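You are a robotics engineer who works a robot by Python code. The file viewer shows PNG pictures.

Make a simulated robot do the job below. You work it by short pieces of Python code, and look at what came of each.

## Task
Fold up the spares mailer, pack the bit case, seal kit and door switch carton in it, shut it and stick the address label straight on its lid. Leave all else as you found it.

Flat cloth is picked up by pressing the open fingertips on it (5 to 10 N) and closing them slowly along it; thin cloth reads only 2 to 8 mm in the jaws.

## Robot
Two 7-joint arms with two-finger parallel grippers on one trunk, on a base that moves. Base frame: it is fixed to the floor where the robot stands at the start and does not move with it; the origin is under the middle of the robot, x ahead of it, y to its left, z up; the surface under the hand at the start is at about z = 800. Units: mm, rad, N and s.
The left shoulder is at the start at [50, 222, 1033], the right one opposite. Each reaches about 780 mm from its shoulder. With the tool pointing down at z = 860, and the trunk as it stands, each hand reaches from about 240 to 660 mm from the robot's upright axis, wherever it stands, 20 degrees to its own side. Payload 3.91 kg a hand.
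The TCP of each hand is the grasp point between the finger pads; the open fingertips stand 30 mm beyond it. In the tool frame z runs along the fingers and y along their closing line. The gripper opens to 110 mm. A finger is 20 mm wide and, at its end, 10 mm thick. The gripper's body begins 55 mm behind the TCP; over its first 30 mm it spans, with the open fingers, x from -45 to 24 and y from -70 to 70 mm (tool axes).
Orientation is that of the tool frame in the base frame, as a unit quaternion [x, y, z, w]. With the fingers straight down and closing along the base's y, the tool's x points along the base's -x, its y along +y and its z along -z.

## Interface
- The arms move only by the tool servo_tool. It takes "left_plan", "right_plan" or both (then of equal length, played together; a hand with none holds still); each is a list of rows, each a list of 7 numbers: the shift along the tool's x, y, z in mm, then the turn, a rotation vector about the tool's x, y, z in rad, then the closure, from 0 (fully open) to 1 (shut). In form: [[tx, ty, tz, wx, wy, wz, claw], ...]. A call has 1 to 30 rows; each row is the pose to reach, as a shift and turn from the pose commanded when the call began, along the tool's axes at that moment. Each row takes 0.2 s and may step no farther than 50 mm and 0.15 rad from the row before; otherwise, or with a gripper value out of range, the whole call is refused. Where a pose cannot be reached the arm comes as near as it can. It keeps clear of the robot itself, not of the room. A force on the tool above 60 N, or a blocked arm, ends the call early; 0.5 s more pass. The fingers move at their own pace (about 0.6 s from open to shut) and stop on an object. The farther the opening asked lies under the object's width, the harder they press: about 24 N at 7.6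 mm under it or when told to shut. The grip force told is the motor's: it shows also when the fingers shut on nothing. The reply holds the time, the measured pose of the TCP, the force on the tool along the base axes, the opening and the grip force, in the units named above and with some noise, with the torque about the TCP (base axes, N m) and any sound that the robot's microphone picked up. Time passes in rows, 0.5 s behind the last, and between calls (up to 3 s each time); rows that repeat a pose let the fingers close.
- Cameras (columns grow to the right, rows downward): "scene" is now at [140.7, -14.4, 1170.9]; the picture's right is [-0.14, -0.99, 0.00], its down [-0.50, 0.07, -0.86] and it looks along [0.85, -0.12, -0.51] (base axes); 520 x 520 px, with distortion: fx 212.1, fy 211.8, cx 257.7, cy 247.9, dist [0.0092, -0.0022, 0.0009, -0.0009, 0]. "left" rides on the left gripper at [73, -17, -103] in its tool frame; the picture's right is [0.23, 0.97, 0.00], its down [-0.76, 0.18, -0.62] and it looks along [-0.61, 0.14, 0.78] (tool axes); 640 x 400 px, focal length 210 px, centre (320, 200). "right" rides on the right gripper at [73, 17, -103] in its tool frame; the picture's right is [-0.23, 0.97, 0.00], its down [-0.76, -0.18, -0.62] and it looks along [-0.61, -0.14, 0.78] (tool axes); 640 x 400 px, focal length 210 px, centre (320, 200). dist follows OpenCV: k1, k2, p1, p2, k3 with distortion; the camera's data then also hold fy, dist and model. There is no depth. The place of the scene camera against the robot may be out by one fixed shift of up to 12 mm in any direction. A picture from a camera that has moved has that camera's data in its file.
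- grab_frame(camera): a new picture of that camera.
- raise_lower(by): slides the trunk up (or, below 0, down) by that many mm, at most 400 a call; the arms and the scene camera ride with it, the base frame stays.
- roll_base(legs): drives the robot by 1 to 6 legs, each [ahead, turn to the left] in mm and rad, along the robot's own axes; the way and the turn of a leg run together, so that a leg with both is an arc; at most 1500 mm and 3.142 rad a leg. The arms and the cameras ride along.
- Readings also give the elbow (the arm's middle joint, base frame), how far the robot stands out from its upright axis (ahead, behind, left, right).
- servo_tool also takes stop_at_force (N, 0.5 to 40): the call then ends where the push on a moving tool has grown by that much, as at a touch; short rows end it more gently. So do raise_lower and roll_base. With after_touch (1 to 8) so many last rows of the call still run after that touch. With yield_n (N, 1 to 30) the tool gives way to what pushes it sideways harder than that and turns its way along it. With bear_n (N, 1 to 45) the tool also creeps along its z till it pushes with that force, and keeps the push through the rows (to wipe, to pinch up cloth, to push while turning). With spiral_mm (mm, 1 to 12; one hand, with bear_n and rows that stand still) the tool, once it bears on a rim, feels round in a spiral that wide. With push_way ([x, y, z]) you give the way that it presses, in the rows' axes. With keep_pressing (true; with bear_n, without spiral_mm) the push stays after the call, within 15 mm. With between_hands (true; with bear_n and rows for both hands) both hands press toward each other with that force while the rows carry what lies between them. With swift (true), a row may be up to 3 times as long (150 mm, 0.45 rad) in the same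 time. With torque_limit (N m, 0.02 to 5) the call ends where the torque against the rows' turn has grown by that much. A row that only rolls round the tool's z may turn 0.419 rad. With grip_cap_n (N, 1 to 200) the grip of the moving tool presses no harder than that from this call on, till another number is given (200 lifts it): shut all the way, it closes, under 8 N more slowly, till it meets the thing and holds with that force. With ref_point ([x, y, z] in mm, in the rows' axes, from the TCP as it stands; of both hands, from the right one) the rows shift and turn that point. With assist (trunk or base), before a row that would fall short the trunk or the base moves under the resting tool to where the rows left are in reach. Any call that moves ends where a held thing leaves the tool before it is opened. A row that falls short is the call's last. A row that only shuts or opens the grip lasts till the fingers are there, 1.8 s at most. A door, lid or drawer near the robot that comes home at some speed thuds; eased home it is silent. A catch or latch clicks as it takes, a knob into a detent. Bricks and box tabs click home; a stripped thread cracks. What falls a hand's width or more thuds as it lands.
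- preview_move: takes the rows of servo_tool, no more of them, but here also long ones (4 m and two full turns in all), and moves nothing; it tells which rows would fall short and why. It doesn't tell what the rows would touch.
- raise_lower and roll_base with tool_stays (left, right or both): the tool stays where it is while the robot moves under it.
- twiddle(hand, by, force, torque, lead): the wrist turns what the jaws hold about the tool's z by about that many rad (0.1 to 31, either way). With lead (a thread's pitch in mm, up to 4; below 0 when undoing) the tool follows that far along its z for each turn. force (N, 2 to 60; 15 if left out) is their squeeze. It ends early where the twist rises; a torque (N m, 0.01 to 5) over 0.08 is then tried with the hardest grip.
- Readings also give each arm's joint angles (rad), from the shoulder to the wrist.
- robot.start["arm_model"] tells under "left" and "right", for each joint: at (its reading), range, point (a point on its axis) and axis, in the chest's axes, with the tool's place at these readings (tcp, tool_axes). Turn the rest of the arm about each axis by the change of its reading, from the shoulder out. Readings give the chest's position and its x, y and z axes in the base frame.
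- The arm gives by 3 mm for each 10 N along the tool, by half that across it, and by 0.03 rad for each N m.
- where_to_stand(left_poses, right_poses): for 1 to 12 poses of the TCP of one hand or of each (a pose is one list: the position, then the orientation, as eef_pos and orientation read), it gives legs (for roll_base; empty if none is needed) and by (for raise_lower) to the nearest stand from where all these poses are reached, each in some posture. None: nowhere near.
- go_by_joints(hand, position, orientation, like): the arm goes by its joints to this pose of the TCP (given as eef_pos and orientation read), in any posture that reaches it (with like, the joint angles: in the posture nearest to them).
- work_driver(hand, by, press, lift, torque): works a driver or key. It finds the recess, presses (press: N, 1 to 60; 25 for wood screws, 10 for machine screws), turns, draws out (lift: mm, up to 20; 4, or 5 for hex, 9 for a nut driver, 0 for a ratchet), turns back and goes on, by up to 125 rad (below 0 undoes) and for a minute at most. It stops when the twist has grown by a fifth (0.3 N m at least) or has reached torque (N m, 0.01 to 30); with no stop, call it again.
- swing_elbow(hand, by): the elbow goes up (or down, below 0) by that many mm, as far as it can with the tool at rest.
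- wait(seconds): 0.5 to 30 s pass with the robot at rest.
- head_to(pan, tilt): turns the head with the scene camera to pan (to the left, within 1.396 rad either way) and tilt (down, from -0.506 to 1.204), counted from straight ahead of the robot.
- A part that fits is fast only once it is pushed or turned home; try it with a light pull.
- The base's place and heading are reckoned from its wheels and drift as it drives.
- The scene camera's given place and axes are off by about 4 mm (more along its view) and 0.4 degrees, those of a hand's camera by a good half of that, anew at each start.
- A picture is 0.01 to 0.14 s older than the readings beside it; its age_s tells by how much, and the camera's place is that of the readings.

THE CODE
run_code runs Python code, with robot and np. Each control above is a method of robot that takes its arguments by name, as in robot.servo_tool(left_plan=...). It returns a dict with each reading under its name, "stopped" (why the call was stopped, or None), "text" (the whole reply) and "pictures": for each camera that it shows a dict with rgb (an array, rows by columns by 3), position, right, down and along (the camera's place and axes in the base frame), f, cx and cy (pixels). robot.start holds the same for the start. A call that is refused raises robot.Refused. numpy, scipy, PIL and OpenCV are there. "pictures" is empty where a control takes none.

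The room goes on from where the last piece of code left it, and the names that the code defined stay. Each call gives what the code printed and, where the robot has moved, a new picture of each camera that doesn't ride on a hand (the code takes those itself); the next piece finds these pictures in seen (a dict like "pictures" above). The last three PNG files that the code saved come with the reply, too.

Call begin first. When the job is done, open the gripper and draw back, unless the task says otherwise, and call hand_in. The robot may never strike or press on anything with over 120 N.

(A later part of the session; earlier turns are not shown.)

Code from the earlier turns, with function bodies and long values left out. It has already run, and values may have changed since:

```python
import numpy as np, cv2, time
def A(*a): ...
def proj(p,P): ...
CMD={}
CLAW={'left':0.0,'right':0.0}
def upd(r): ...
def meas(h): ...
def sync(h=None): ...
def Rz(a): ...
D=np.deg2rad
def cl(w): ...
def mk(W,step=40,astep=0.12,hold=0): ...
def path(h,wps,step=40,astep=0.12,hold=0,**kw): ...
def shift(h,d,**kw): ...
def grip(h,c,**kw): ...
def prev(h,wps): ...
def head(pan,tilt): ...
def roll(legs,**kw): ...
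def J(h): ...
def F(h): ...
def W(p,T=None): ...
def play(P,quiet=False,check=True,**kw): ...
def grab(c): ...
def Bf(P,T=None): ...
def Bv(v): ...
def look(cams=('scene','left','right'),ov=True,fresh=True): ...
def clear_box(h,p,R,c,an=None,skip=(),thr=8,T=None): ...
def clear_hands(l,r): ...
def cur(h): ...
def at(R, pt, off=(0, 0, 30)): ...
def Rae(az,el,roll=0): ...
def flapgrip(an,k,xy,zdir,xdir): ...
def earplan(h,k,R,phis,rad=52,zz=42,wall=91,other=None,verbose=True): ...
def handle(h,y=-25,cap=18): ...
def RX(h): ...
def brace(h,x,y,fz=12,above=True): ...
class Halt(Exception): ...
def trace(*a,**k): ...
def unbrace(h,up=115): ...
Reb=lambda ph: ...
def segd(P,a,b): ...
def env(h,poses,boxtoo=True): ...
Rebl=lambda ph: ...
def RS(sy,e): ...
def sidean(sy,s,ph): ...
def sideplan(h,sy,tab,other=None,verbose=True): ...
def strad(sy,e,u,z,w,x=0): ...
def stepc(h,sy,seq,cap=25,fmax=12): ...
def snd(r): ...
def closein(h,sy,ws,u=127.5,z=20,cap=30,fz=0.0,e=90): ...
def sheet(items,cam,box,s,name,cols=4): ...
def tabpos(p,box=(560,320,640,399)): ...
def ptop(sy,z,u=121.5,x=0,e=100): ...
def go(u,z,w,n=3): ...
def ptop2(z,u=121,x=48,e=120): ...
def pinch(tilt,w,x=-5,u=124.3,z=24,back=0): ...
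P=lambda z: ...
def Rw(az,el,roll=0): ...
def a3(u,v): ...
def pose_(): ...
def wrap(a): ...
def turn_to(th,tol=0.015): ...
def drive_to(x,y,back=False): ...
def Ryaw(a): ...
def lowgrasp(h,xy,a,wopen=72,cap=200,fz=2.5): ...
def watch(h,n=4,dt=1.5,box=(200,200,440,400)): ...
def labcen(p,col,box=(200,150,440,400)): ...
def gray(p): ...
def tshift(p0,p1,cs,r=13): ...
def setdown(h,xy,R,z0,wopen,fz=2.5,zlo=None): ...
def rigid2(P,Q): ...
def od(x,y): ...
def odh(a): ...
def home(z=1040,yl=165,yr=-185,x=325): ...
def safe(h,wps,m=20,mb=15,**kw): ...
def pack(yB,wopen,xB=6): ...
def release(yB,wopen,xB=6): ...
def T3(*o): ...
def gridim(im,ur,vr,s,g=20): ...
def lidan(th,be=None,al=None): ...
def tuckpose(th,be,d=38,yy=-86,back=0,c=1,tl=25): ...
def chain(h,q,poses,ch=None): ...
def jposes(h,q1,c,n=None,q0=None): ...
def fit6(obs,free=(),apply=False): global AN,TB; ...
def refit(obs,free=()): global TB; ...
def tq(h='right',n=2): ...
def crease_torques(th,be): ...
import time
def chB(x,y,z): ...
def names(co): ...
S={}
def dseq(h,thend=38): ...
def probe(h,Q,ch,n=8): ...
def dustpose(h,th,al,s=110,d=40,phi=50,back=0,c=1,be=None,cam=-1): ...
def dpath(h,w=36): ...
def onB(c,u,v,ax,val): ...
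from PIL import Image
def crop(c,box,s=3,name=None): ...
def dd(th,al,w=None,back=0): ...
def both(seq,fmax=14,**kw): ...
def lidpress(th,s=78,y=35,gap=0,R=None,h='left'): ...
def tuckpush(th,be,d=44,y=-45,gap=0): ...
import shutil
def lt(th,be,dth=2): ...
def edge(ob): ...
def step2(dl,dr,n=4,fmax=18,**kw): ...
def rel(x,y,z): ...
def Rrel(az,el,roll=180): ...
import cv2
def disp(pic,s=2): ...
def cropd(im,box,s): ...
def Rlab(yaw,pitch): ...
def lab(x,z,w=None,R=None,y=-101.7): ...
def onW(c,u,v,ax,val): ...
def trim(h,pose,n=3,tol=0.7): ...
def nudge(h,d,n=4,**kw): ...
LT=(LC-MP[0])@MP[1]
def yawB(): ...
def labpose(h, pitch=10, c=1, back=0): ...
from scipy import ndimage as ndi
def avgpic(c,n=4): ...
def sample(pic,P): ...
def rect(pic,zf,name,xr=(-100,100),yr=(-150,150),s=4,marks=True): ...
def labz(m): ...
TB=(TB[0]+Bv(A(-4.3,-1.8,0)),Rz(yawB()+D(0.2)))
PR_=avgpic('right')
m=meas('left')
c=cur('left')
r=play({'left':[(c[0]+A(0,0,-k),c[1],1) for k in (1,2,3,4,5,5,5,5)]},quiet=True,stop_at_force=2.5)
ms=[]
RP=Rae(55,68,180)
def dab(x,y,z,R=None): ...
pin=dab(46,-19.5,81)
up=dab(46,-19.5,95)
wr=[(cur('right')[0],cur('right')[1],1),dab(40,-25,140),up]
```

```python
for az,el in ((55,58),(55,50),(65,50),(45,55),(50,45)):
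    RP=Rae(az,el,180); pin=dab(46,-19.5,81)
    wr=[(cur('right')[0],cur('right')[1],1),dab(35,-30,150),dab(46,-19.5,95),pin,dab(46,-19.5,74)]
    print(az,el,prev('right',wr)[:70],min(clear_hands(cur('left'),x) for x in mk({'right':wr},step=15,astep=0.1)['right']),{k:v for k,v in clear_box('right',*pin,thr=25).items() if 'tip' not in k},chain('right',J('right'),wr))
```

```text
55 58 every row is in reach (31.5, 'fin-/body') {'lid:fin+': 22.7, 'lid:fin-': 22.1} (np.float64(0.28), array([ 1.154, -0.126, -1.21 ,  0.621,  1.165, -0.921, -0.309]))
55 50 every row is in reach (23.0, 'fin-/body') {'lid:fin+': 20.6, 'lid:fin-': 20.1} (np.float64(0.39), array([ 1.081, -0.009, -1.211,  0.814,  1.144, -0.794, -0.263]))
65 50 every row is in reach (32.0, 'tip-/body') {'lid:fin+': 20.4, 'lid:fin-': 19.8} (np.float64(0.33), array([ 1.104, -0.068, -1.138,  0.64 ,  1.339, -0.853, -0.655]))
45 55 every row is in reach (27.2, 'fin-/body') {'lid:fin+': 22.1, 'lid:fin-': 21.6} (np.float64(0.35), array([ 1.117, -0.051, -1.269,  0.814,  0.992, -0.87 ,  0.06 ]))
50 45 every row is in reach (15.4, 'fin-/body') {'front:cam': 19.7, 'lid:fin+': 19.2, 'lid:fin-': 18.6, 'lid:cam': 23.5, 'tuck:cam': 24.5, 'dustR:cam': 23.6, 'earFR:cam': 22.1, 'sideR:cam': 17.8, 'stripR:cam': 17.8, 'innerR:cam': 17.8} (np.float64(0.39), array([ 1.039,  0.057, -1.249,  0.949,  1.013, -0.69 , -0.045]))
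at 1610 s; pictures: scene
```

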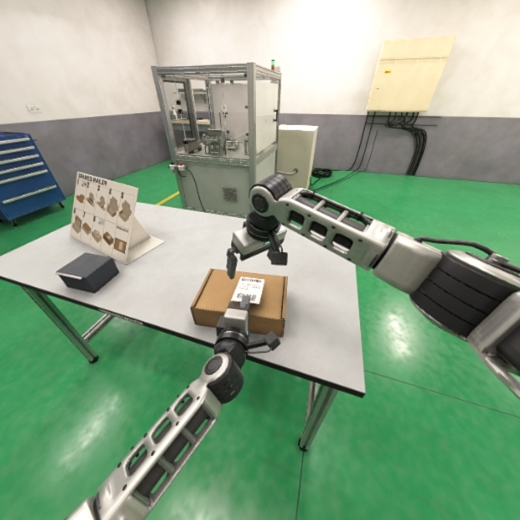

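```python
RP=Rae(55,57,180)
wr=[(cur('right')[0],cur('right')[1],1),dab(35,-30,150),dab(46,-19.5,93)]
r=path('right',wr,step=25,quiet=True); print(r['stopped']); trim('right',dab(46,-19.5,93),n=2,tol=1)
look(('left','right'),ov=False); shutil.copy('right_.png','r1.png')
c=cur('right'); r=play({'right':[(c[0]+A(0,0,-k),c[1],1) for k in np.arange(1,17,1.)]},quiet=True,stop_at_force=2); print(r['stopped'],F('right'),F('left'),snd(r))
m=meas('right'); print(min((Bf(m[0]+m[1]@A(a,b,30)) for a in (-9,9) for b in (-9,9)),key=lambda v:v[2]).round(1))
look(('left','right'),ov=False)
```

```text
None
trim [-0.3 -0.4  1.2] [-0.27 -0.07 -0.07]
stopped in row 16 (right hand): the force on the tool changed by as much as was asked; the commanded pose now lies on the row's line, as far along as the tool got [ 0.2 -0.1 -0.1] [-0.4 -0.7 -0.4] ["stopped in row 16 (right hand): the force on the tool changed by as much as was asked; the commanded pose now lies on the row's line, as far along as the tool got"]
[ 48.4 -18.1  81.1]
at 1621 s; pictures: scene, r1.png, left_.png, right_.png
```

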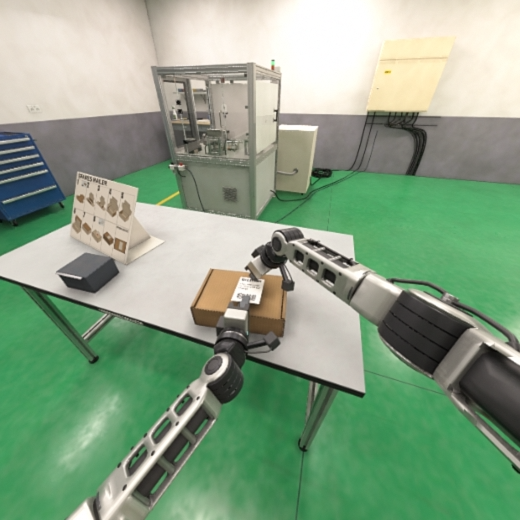

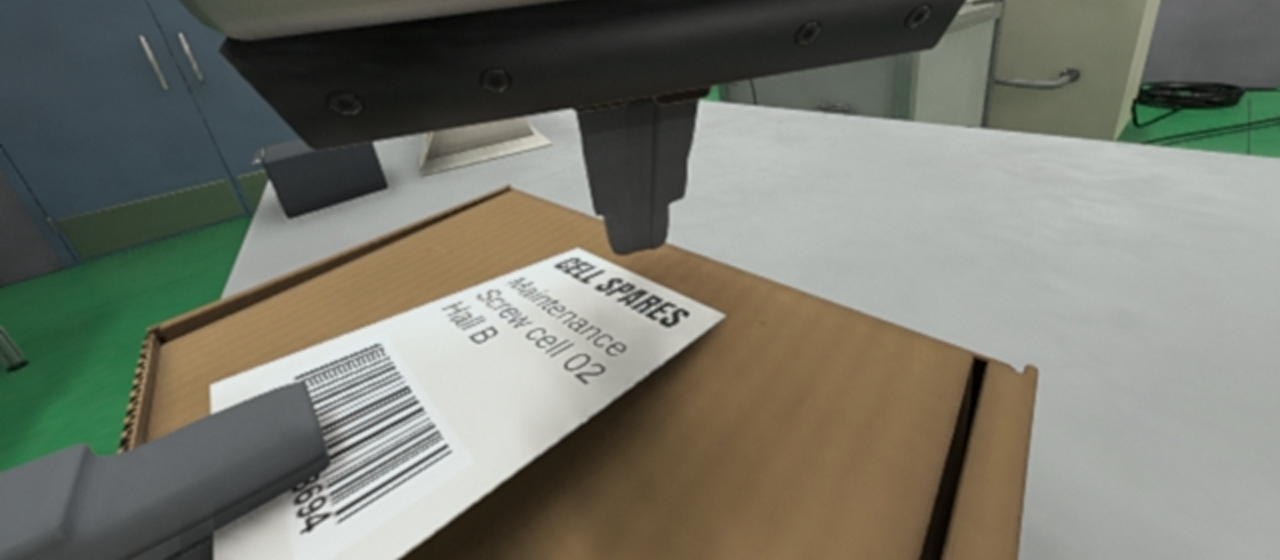

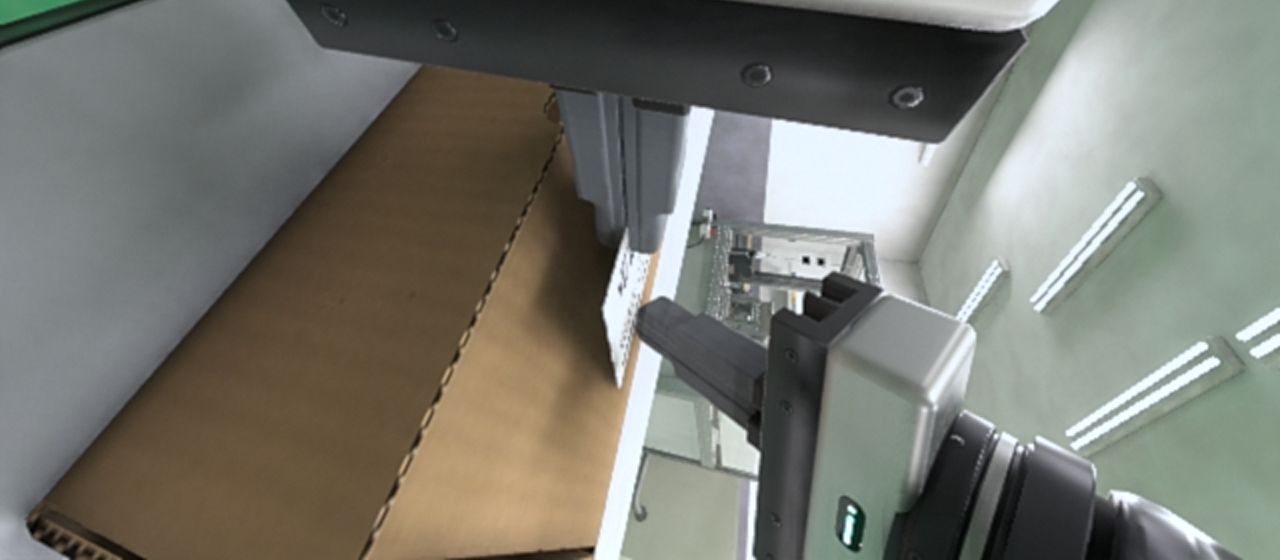

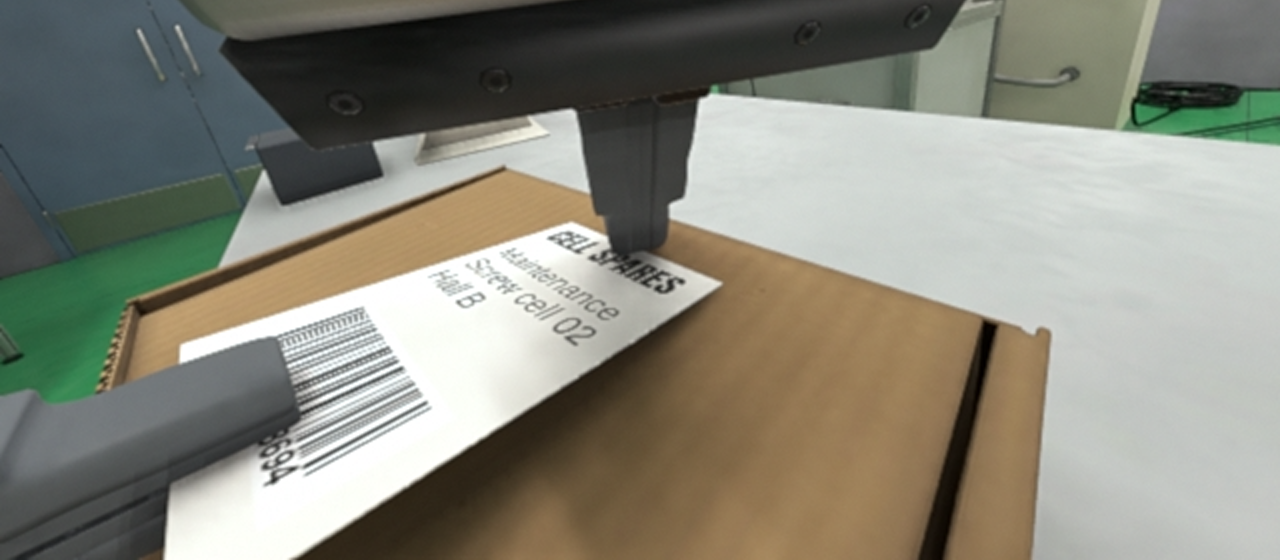

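```python
c=cur('right'); pw=(c[1].T@A(0,0,-1)).round(4).tolist()
r=upd(robot.servo_tool(right_plan=[[0,0,0,0,0,0,1]]*12,bear_n=3.5,push_way=pw,keep_pressing=True)); print(r['stopped'],F('right'),F('left'),snd(r))
def lowc(): 
    m=meas('right'); return min((Bf(m[0]+m[1]@A(a,b,30)) for a in (-9,9) for b in (-9,9)),key=lambda v:v[2]).round(1)
print(lowc())
look(('right',),ov=False); shutil.copy('right_.png','r1.png')
if F('right')[2]<2: raise Halt('no pin')
r=upd(robot.servo_tool(left_plan=[[0,0,0,0,0,0,cl(5)]]*5)); CLAW['left']=cl(5); print(F('right'),F('left'),S['left_width'],snd(r),lowc())
look(('left','right'),ov=False)
```

```text
None [-0.3 -0.9  3.2] [ 0.2  0.6 -0.2] []
[ 48.4 -18.   80.8]
[0.5 0.2 3.4] [ 0.2 -0.2 -0.2] 3.9 [] [ 48.3 -18.   80.6]
at 1626 s; pictures: scene, r1.png, left_.png, right_.png
```

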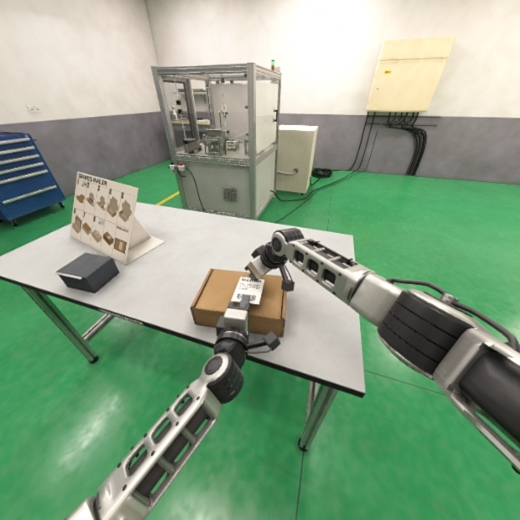

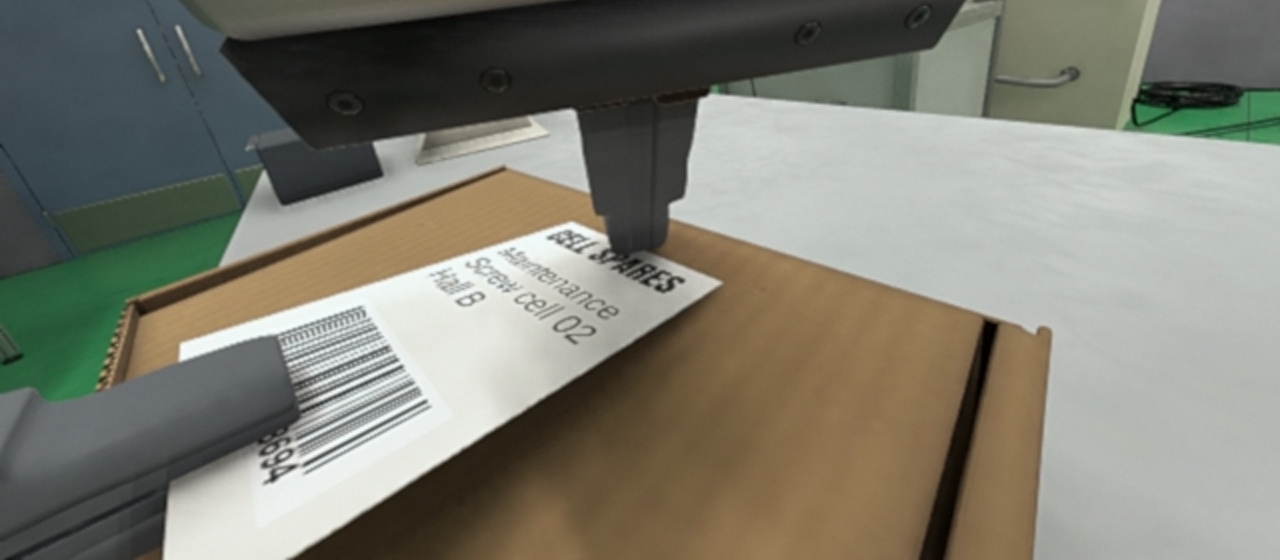

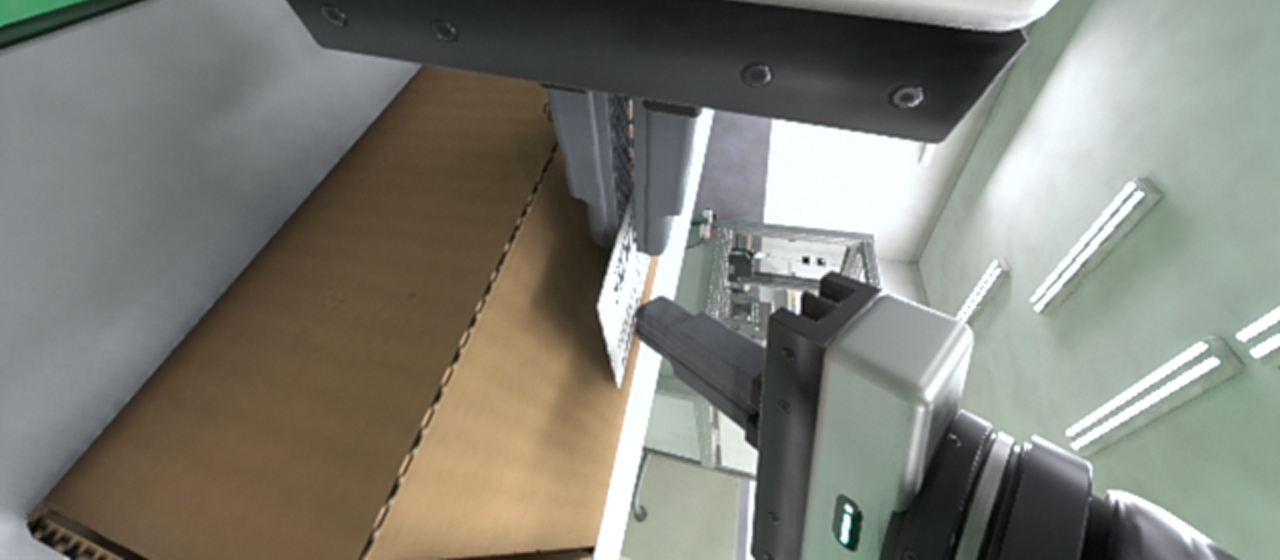

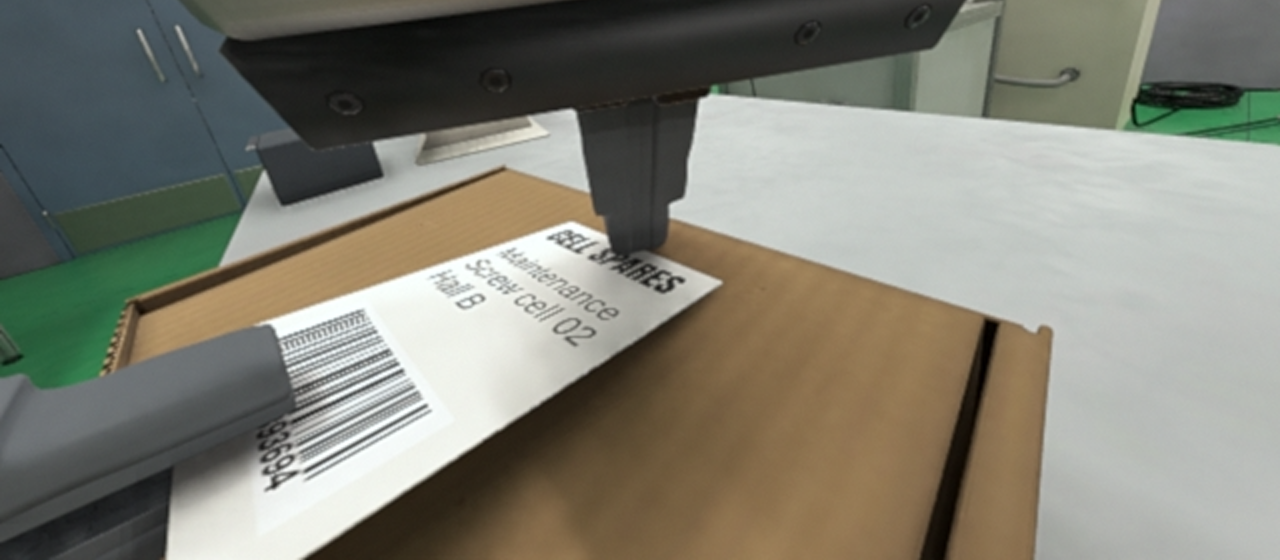

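```python
c=cur('left'); CMD['left']=(c[0],c[1]) if len(CMD['left'])==2 else CMD['left']
r=play({'left':[(c[0]-c[1][:,2]*k,c[1],cl(5)) for k in np.arange(1.5,31,1.5)]+[(c[0]-c[1][:,2]*30,c[1],cl(5))]*3},quiet=True,check=False); print(r['stopped'],F('right'),F('left'),snd(r),lowc())
look(('left','right'),ov=False)
```

```text
None [-0.7 -0.5  1.7] [-0.1  0.4  0. ] [] [ 46.4 -16.9  80.5]
at 1632 s; pictures: scene, left_.png, right_.png
```

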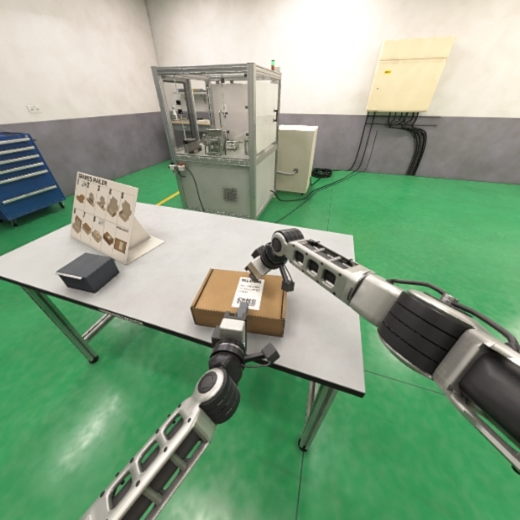

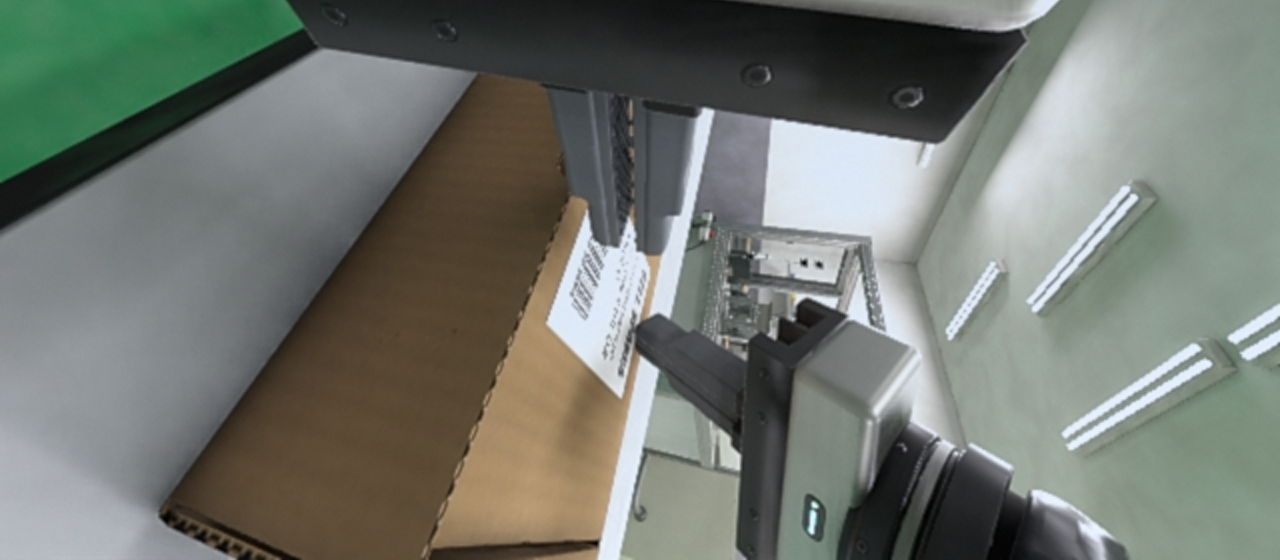

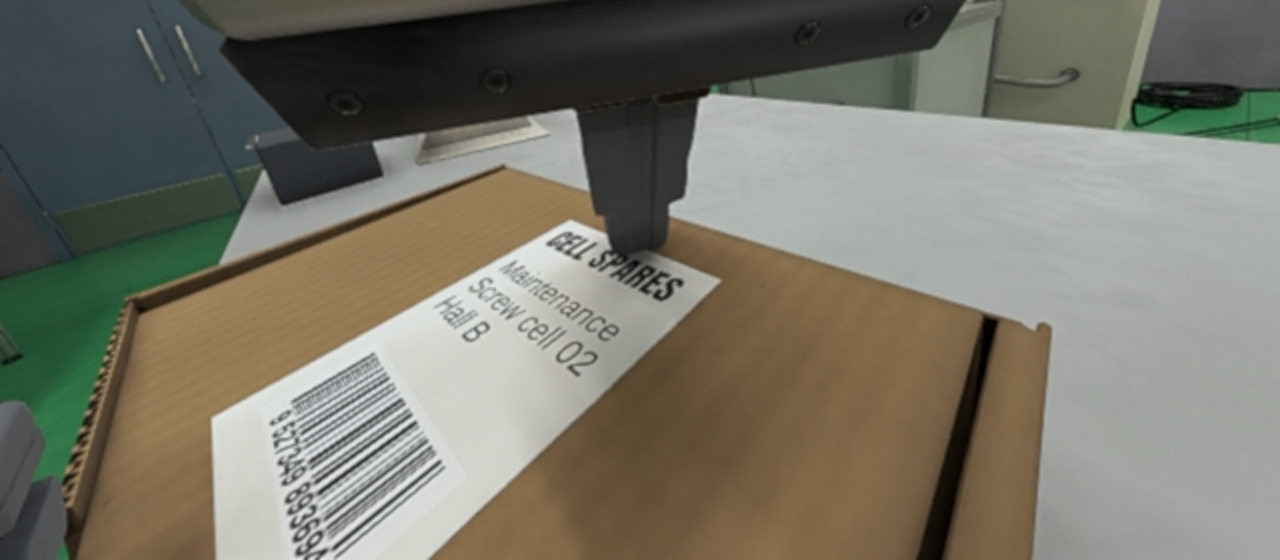

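```python
PR_=avgpic('right')
rect(PR_,lambda X,Y:77.3+0.04*X,'a.png')
```

```text
at 1632 s; pictures: a.png
```

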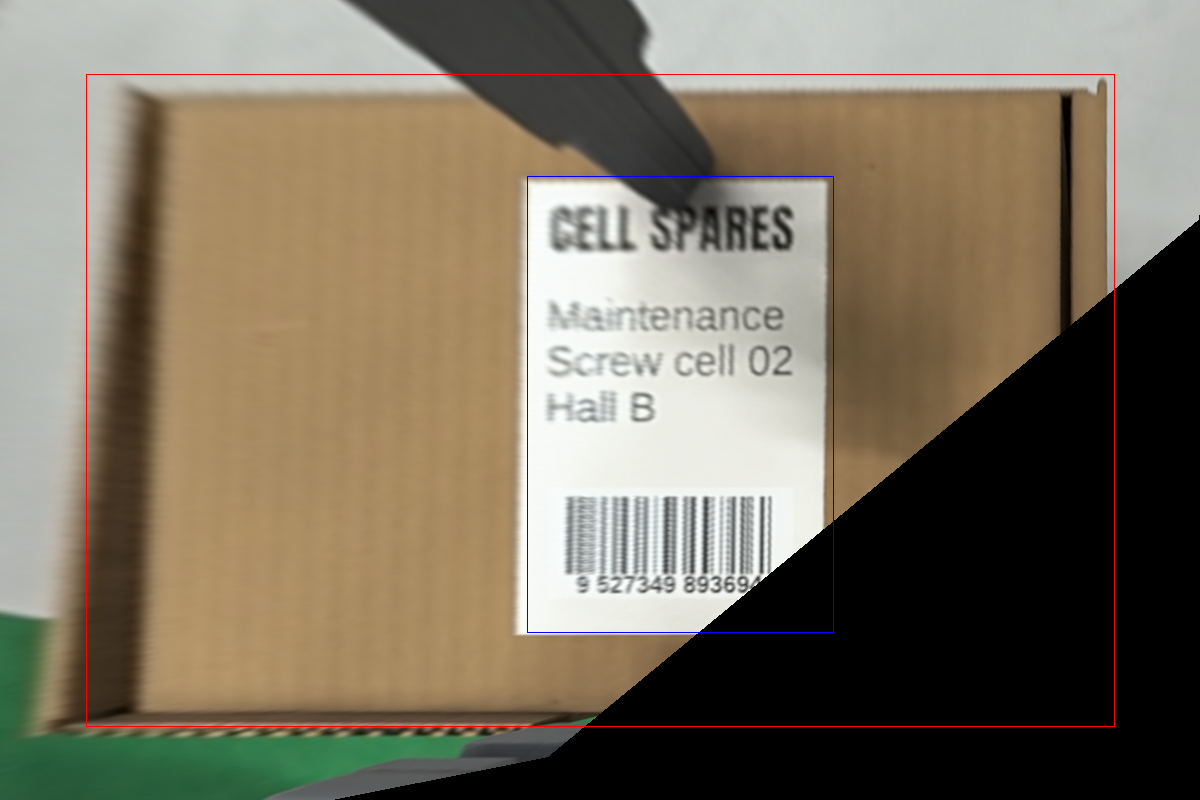

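```python
c=cur('left'); r=path('left',[(c[0]-c[1][:,2]*25+A(0,0,10),c[1],cl(5)),(c[0]+Bv(A(-20,130,110)),Rlab(yawB()-0.3,25),cl(40))],quiet=True); print(r['stopped'])
def bear(n,rowsn=10):
    pw=(meas('right')[1].T@A(0,0,-1)).round(4).tolist()
    r=upd(robot.servo_tool(right_plan=[[0,0,0,0,0,0,1]]*rowsn,bear_n=n,push_way=pw)); sync('right')
    print('F',F('right'),'at',lowc(),r['stopped'],snd(r)); return r
bear(8)
shift('right',A(0,0,12),quiet=True)
def dabat(x,y,n):
    z=77.8+0.04*x
    path('right',[dab(x,y,z+9)],step=20,quiet=True,hold=2)
    c=cur('right'); r=play({'right':[(c[0]+A(0,0,-k),c[1],1) for k in np.arange(1.5,13,1.5)]},quiet=True,stop_at_force=2); print('touch',lowc(),bool(r['stopped']))
    bear(n); sync('right'); shift('right',A(0,0,11),quiet=True)
dabat(0,-20,10)
dabat(-42,-20,7)
look(('left','right'),ov=False)
```

```text
None
F [-1.3 -2.6  7.5] at [ 46.9 -17.2  80.2] None []
touch [  0.4 -20.   78.4] True
F [-1.4 -2.9 10.5] at [ 15.3 -30.2  78.1] None []
touch [-26.9 -28.5  77.6] True
F [-0.3  0.4  6.8] at [-26.8 -28.5  77.3] None []
at 1650 s; pictures: scene, left_.png, right_.png
```

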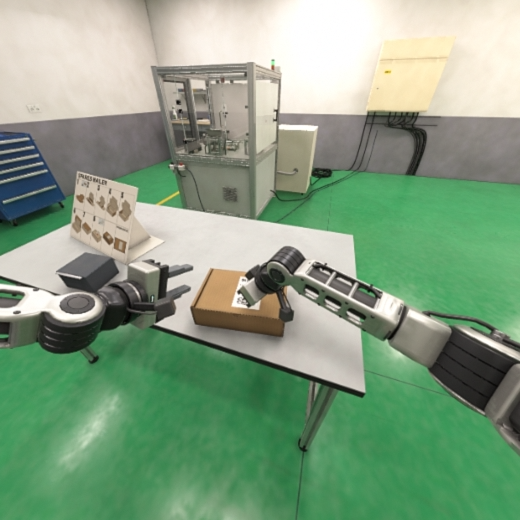

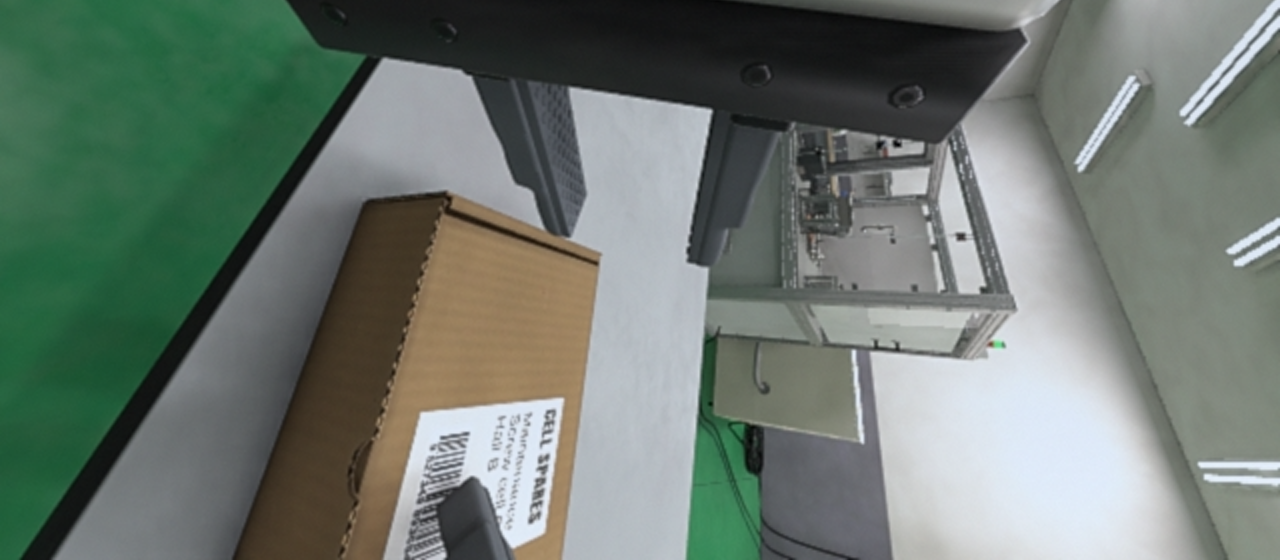

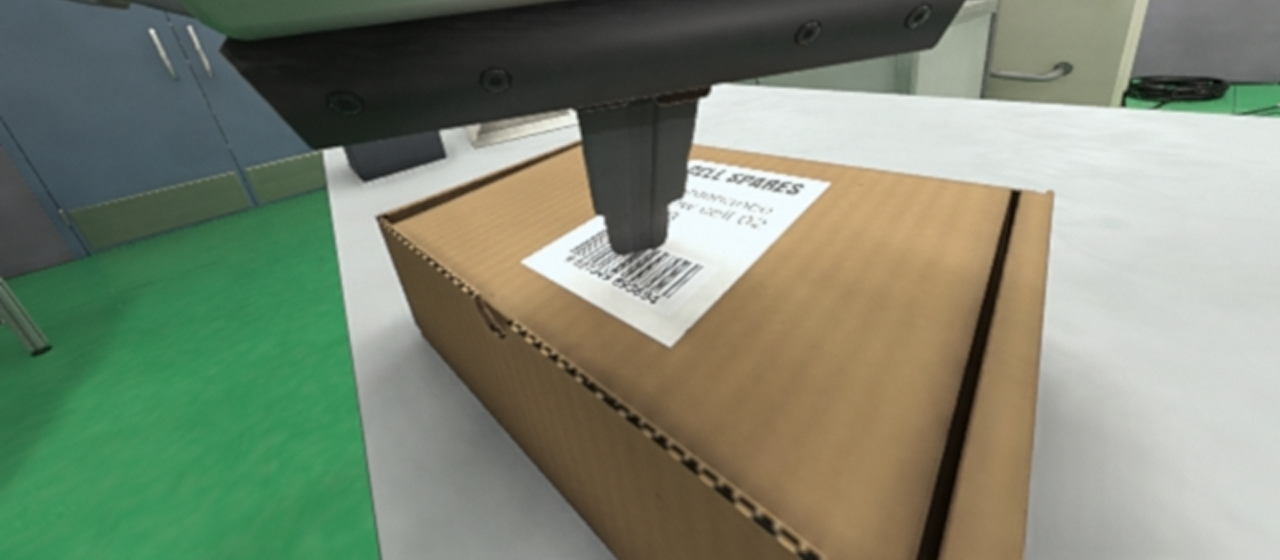

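```python
for x,y in ((-52,-42),(-52,12),(32,12),(34,-42)):
    try: dabat(x,y,7)
    except RuntimeError as e: print(x,y,e)
path('right',[dab(0,-15,87)],step=20,quiet=True,hold=2)
c=cur('right'); r=play({'right':[(c[0]+A(0,0,-k),c[1],1) for k in np.arange(1.5,13,1.5)]},quiet=True,stop_at_force=2)
bear(3)
P0_=avgpic('left')
Rm=meas('right')[1]; pw=(Rm.T@A(0,0,-1)).round(4).tolist()
r=upd(robot.servo_tool(right_plan=[list(Rm.T@Bv(A(0,-k,0)))+[0,0,0,1] for k in (0,1,2,3,4,5,5,5)],bear_n=3,push_way=pw)); sync('right'); print(F('right'),lowc(),snd(r))
P1_=avgpic('left')
shift('right',A(0,0,30),quiet=True)
a=cropd(Image.fromarray(P0_['rgb']).rotate(180),(300,170,640,560),2); b=cropd(Image.fromarray(P1_['rgb']).rotate(180),(300,170,640,560),2)
d=Image.fromarray(np.clip(128+2*(np.asarray(b,float)-np.asarray(a,float)),0,255).astype(np.uint8))
im=Image.new('RGB',(a.width*2,a.height)); im.paste(b,(0,0)); im.paste(d,(a.width,0)); im.save('c.png')
```

```text
touch [-53.  -43.3  76. ] True
F [-1.6 -1.4  6.3] at [-52.8 -43.1  75.7] None []
touch [-37.1   0.7  77.2] True
F [-0.4 -3.1  7.7] at [-51.7  11.   76.8] None []
touch [46.9  3.  78.7] True
F [ 0.  -2.5  7.8] at [32.2 13.4 78.3] None []
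touch [ 47.4 -52.7  79.8] True
F [-1.5 -1.4  7.7] at [ 47.5 -52.6  79.4] None []
F [ 0.1 -0.1  1.8] at [ 14.4 -24.6  78.2] None []
[0.  0.5 2.1] [ 15.7 -28.8  78.5] []
at 1679 s; pictures: scene, c.png
```

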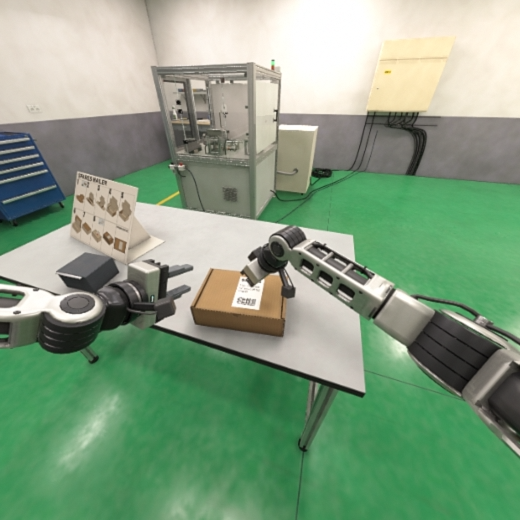

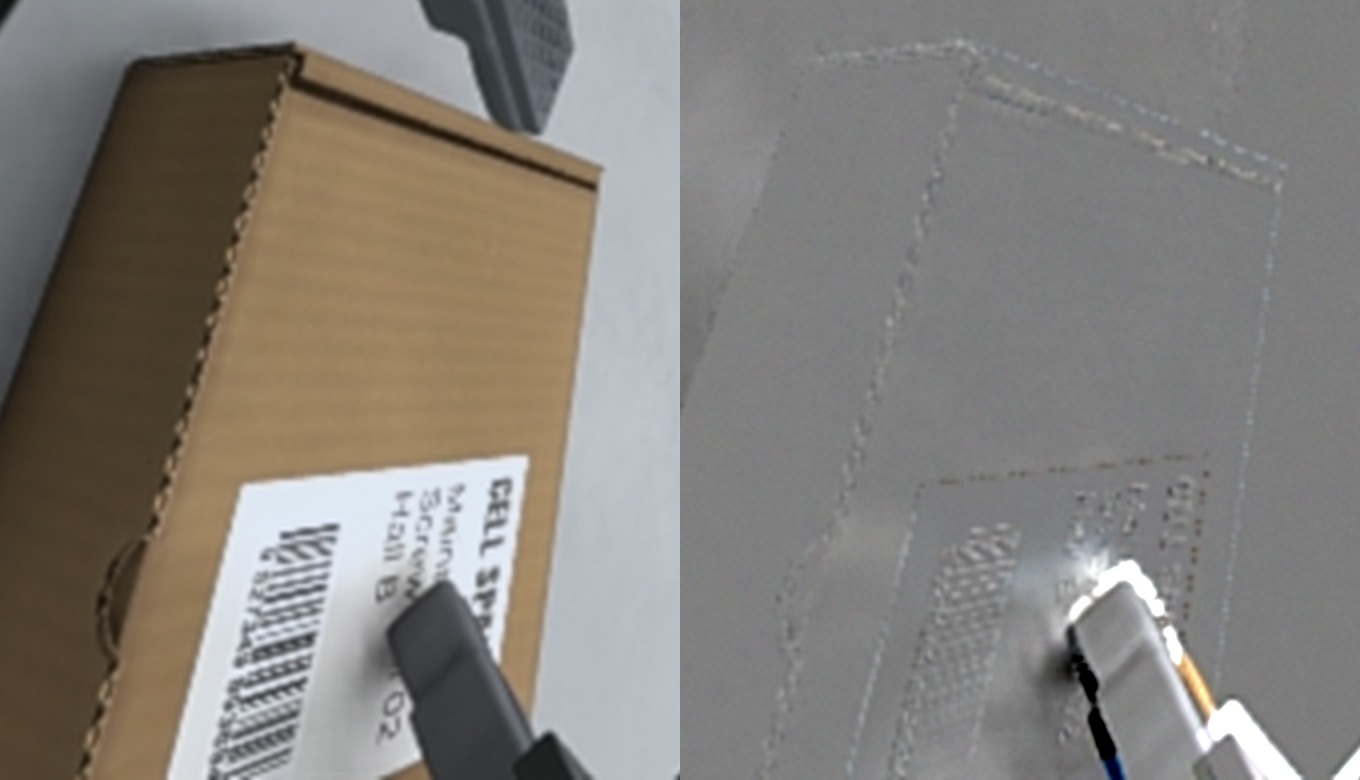

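```python
Rv5=Rae(13,78,180)
r=path('right',[(cur('right')[0]+A(0,0,50),RP,cl(60)),(at(Rv5,A(-45,-15,215)),Rv5,0)],quiet=True); print(r['stopped'])
upd(robot.wait(seconds=20))
PR_=avgpic('right'); rect(PR_,lambda X,Y:77.3+0.04*X,'a.png',marks=False)
def edgefit(pic,axis,pos,rng,zf,w=5,mode='grad'):
    ts=np.linspace(*rng,25); us=np.arange(-w,w,0.1)+pos; Tt,U=np.meshgrid(ts,us,indexing='ij')
    X,Y=(Tt,U) if axis=='x' else (U,Tt)
    I=sample(pic,np.stack([X,Y,zf(X,Y)],-1)@TB[1].T+TB[0])[...,2]
    G=np.abs(ndi.gaussian_filter1d(I,5,axis=1,order=1)) if mode=='grad' else -ndi.gaussian_filter1d(I,5,axis=1)
    e=us[G[:,8:-8].argmax(1)+8]; k=np.polyfit(ts,e,1); return round(float(np.polyval(k,np.mean(rng))),1),round(float(np.rad2deg(k[0])*(1 if axis=='x' else -1)),2),round(float(np.std(e-np.polyval(k,ts))),2)
zf=lambda X,Y:77.3+0.04*X
print('label L',edgefit(PR_,'x',20,(-50,50),zf),'R',edgefit(PR_,'x',-56,(-50,50),zf),'far',edgefit(PR_,'y',56,(-50,14),zf),'near',edgefit(PR_,'y',-58,(-50,14),zf))
print('box back',edgefit(PR_,'y',79,(-100,100),zf,w=7))
look(('left','right'),ov=False)
```

```text
None
label L (19.6, -0.03, 0.22) R (-56.9, 0.0, 0.19) far (53.4, 0.13, 0.32) near (-60.2, 0.38, 0.12)
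box back (76.2, 0.05, 0.23)
at 1701 s; pictures: scene, a.png, left_.png, right_.png
```

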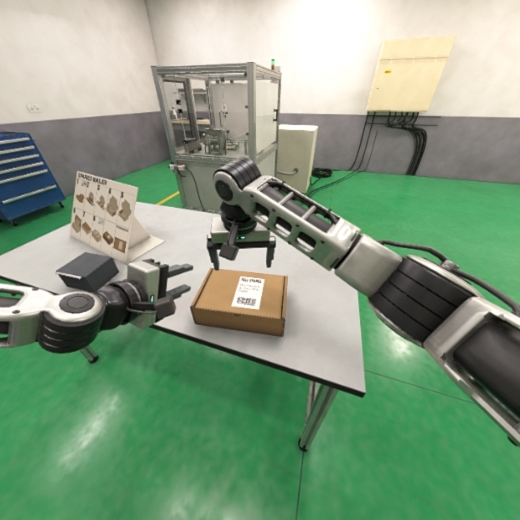

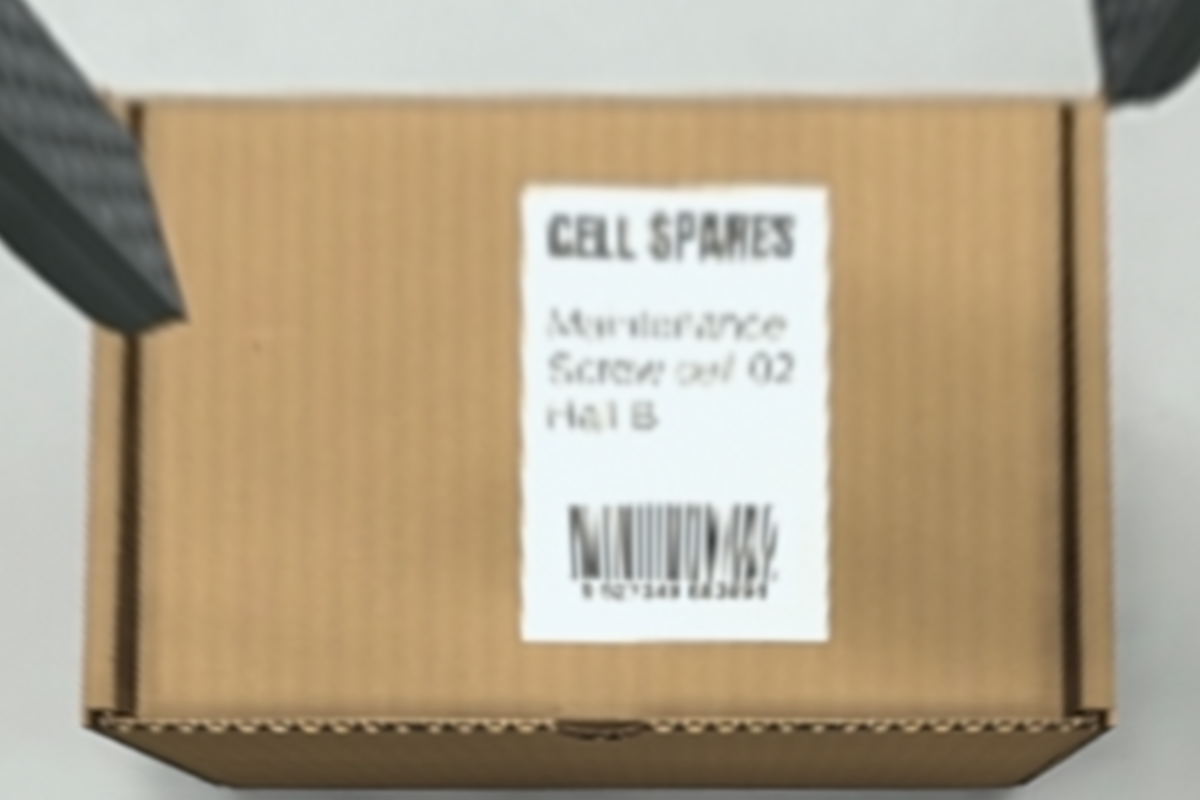

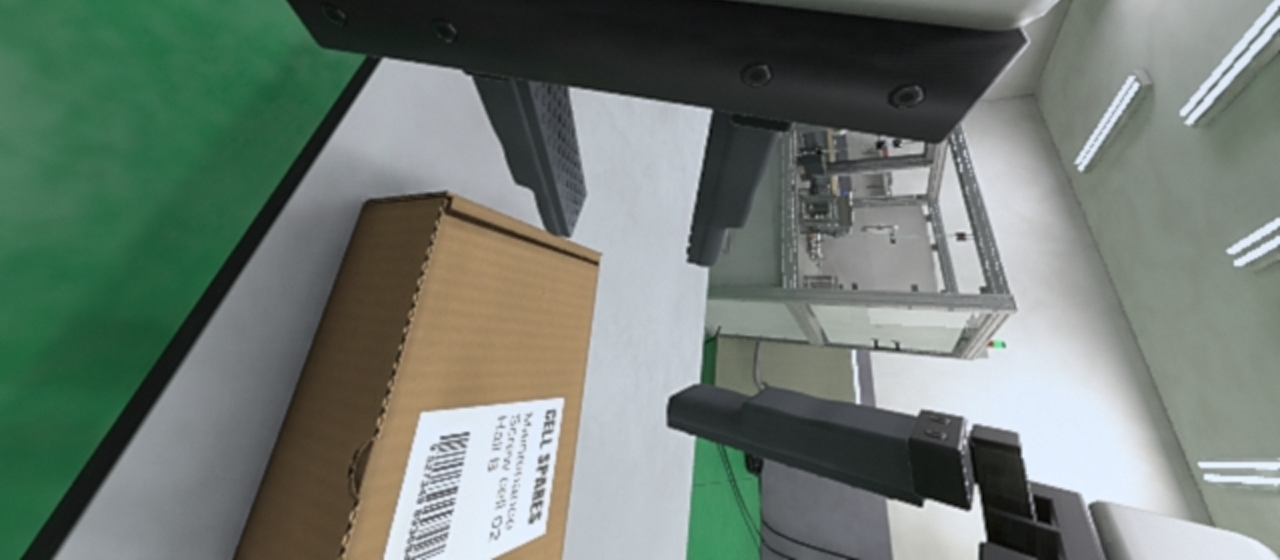

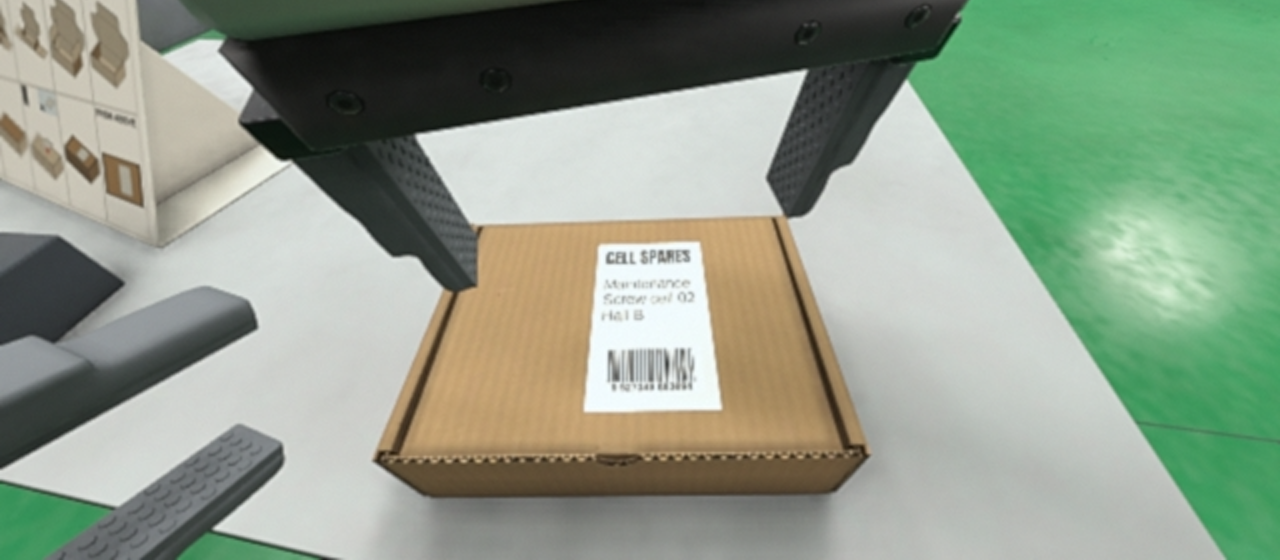

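```python
r=path('right',[(rel(400,-200,1080),Rrel(15,72),0)],quiet=True); print(r['stopped'])
c=cur('left'); r=path('left',[(c[0]+Bv(A(-30,30,60)),c[1],0)],quiet=True); print(r['stopped'])
roll([[-90,0]])
head(0.4,0.6)
upd(robot.wait(seconds=10))
look(('scene','right'),ov=False); print(S['left_width'],S['right_width'],S['stops so far'],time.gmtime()[3:5])
```

```text
None
Traceback (most recent call last):
  File "code267", line 3, in <module>
    c=cur('left'); r=path('left',[(c[0]+Bv(A(-30,30,60)),c[1],0)],quiet=True); print(r['stopped'])
                     ~~~~^^^^^^^^^^^^^^^^^^^^^^^^^^^^^^^^^^^^^^^^^^^^^^^^^^^^
  File "code22", line 11, in play
    if 'every row is in reach' not in r['text'] or 'short' in r['text']: raise RuntimeError('PREVIEW: '+r['text'])
                                                                         ^^^^^^^^^^^^^^^^^^^^^^^^^^^^^^^^^^^^^^^^^
RuntimeError: PREVIEW: left hand would fall short: row 1, 2 (row 1: joint 3, 5 at its end (1 is at the shoulder); short by 32.0 mm and 0.0 rad; another posture of the arm reaches the last pose; with assist the robot looks for a place from which the rows are in reach)
at 1704 s; pictures: scene
```

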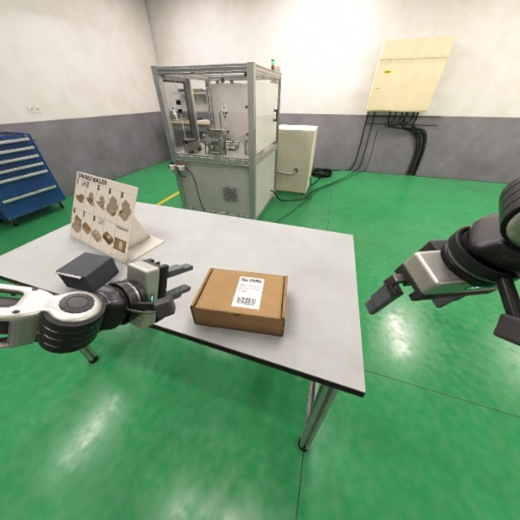

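```python
grip('left',0)
roll([[-100,0]])
head(0.4,0.6)
upd(robot.wait(seconds=10))
look(('scene','right'),ov=False); print(S['left_width'],S['right_width'],S['stops so far'],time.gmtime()[3:5],Bf(meas('left')[0]).round(),Bf(meas('right')[0]).round())
```

```text
L p=[ 430.8 -563.3 1018.4] err=[-1.6 -0.4  2.1] aerr=0.010 F=[0.2, -0.5, -0.2] T=[-0.02, -0.02, -0.01] w=110.1 g=0.0
 None [-83.9, -845.6, 0.102]
110.1 109.9 2, the hardest at 76 N (3, 2) [-219.  109.  217.] [-256. -321.  279.]
at 1718 s; pictures: scene, scene_.png, right_.png
```

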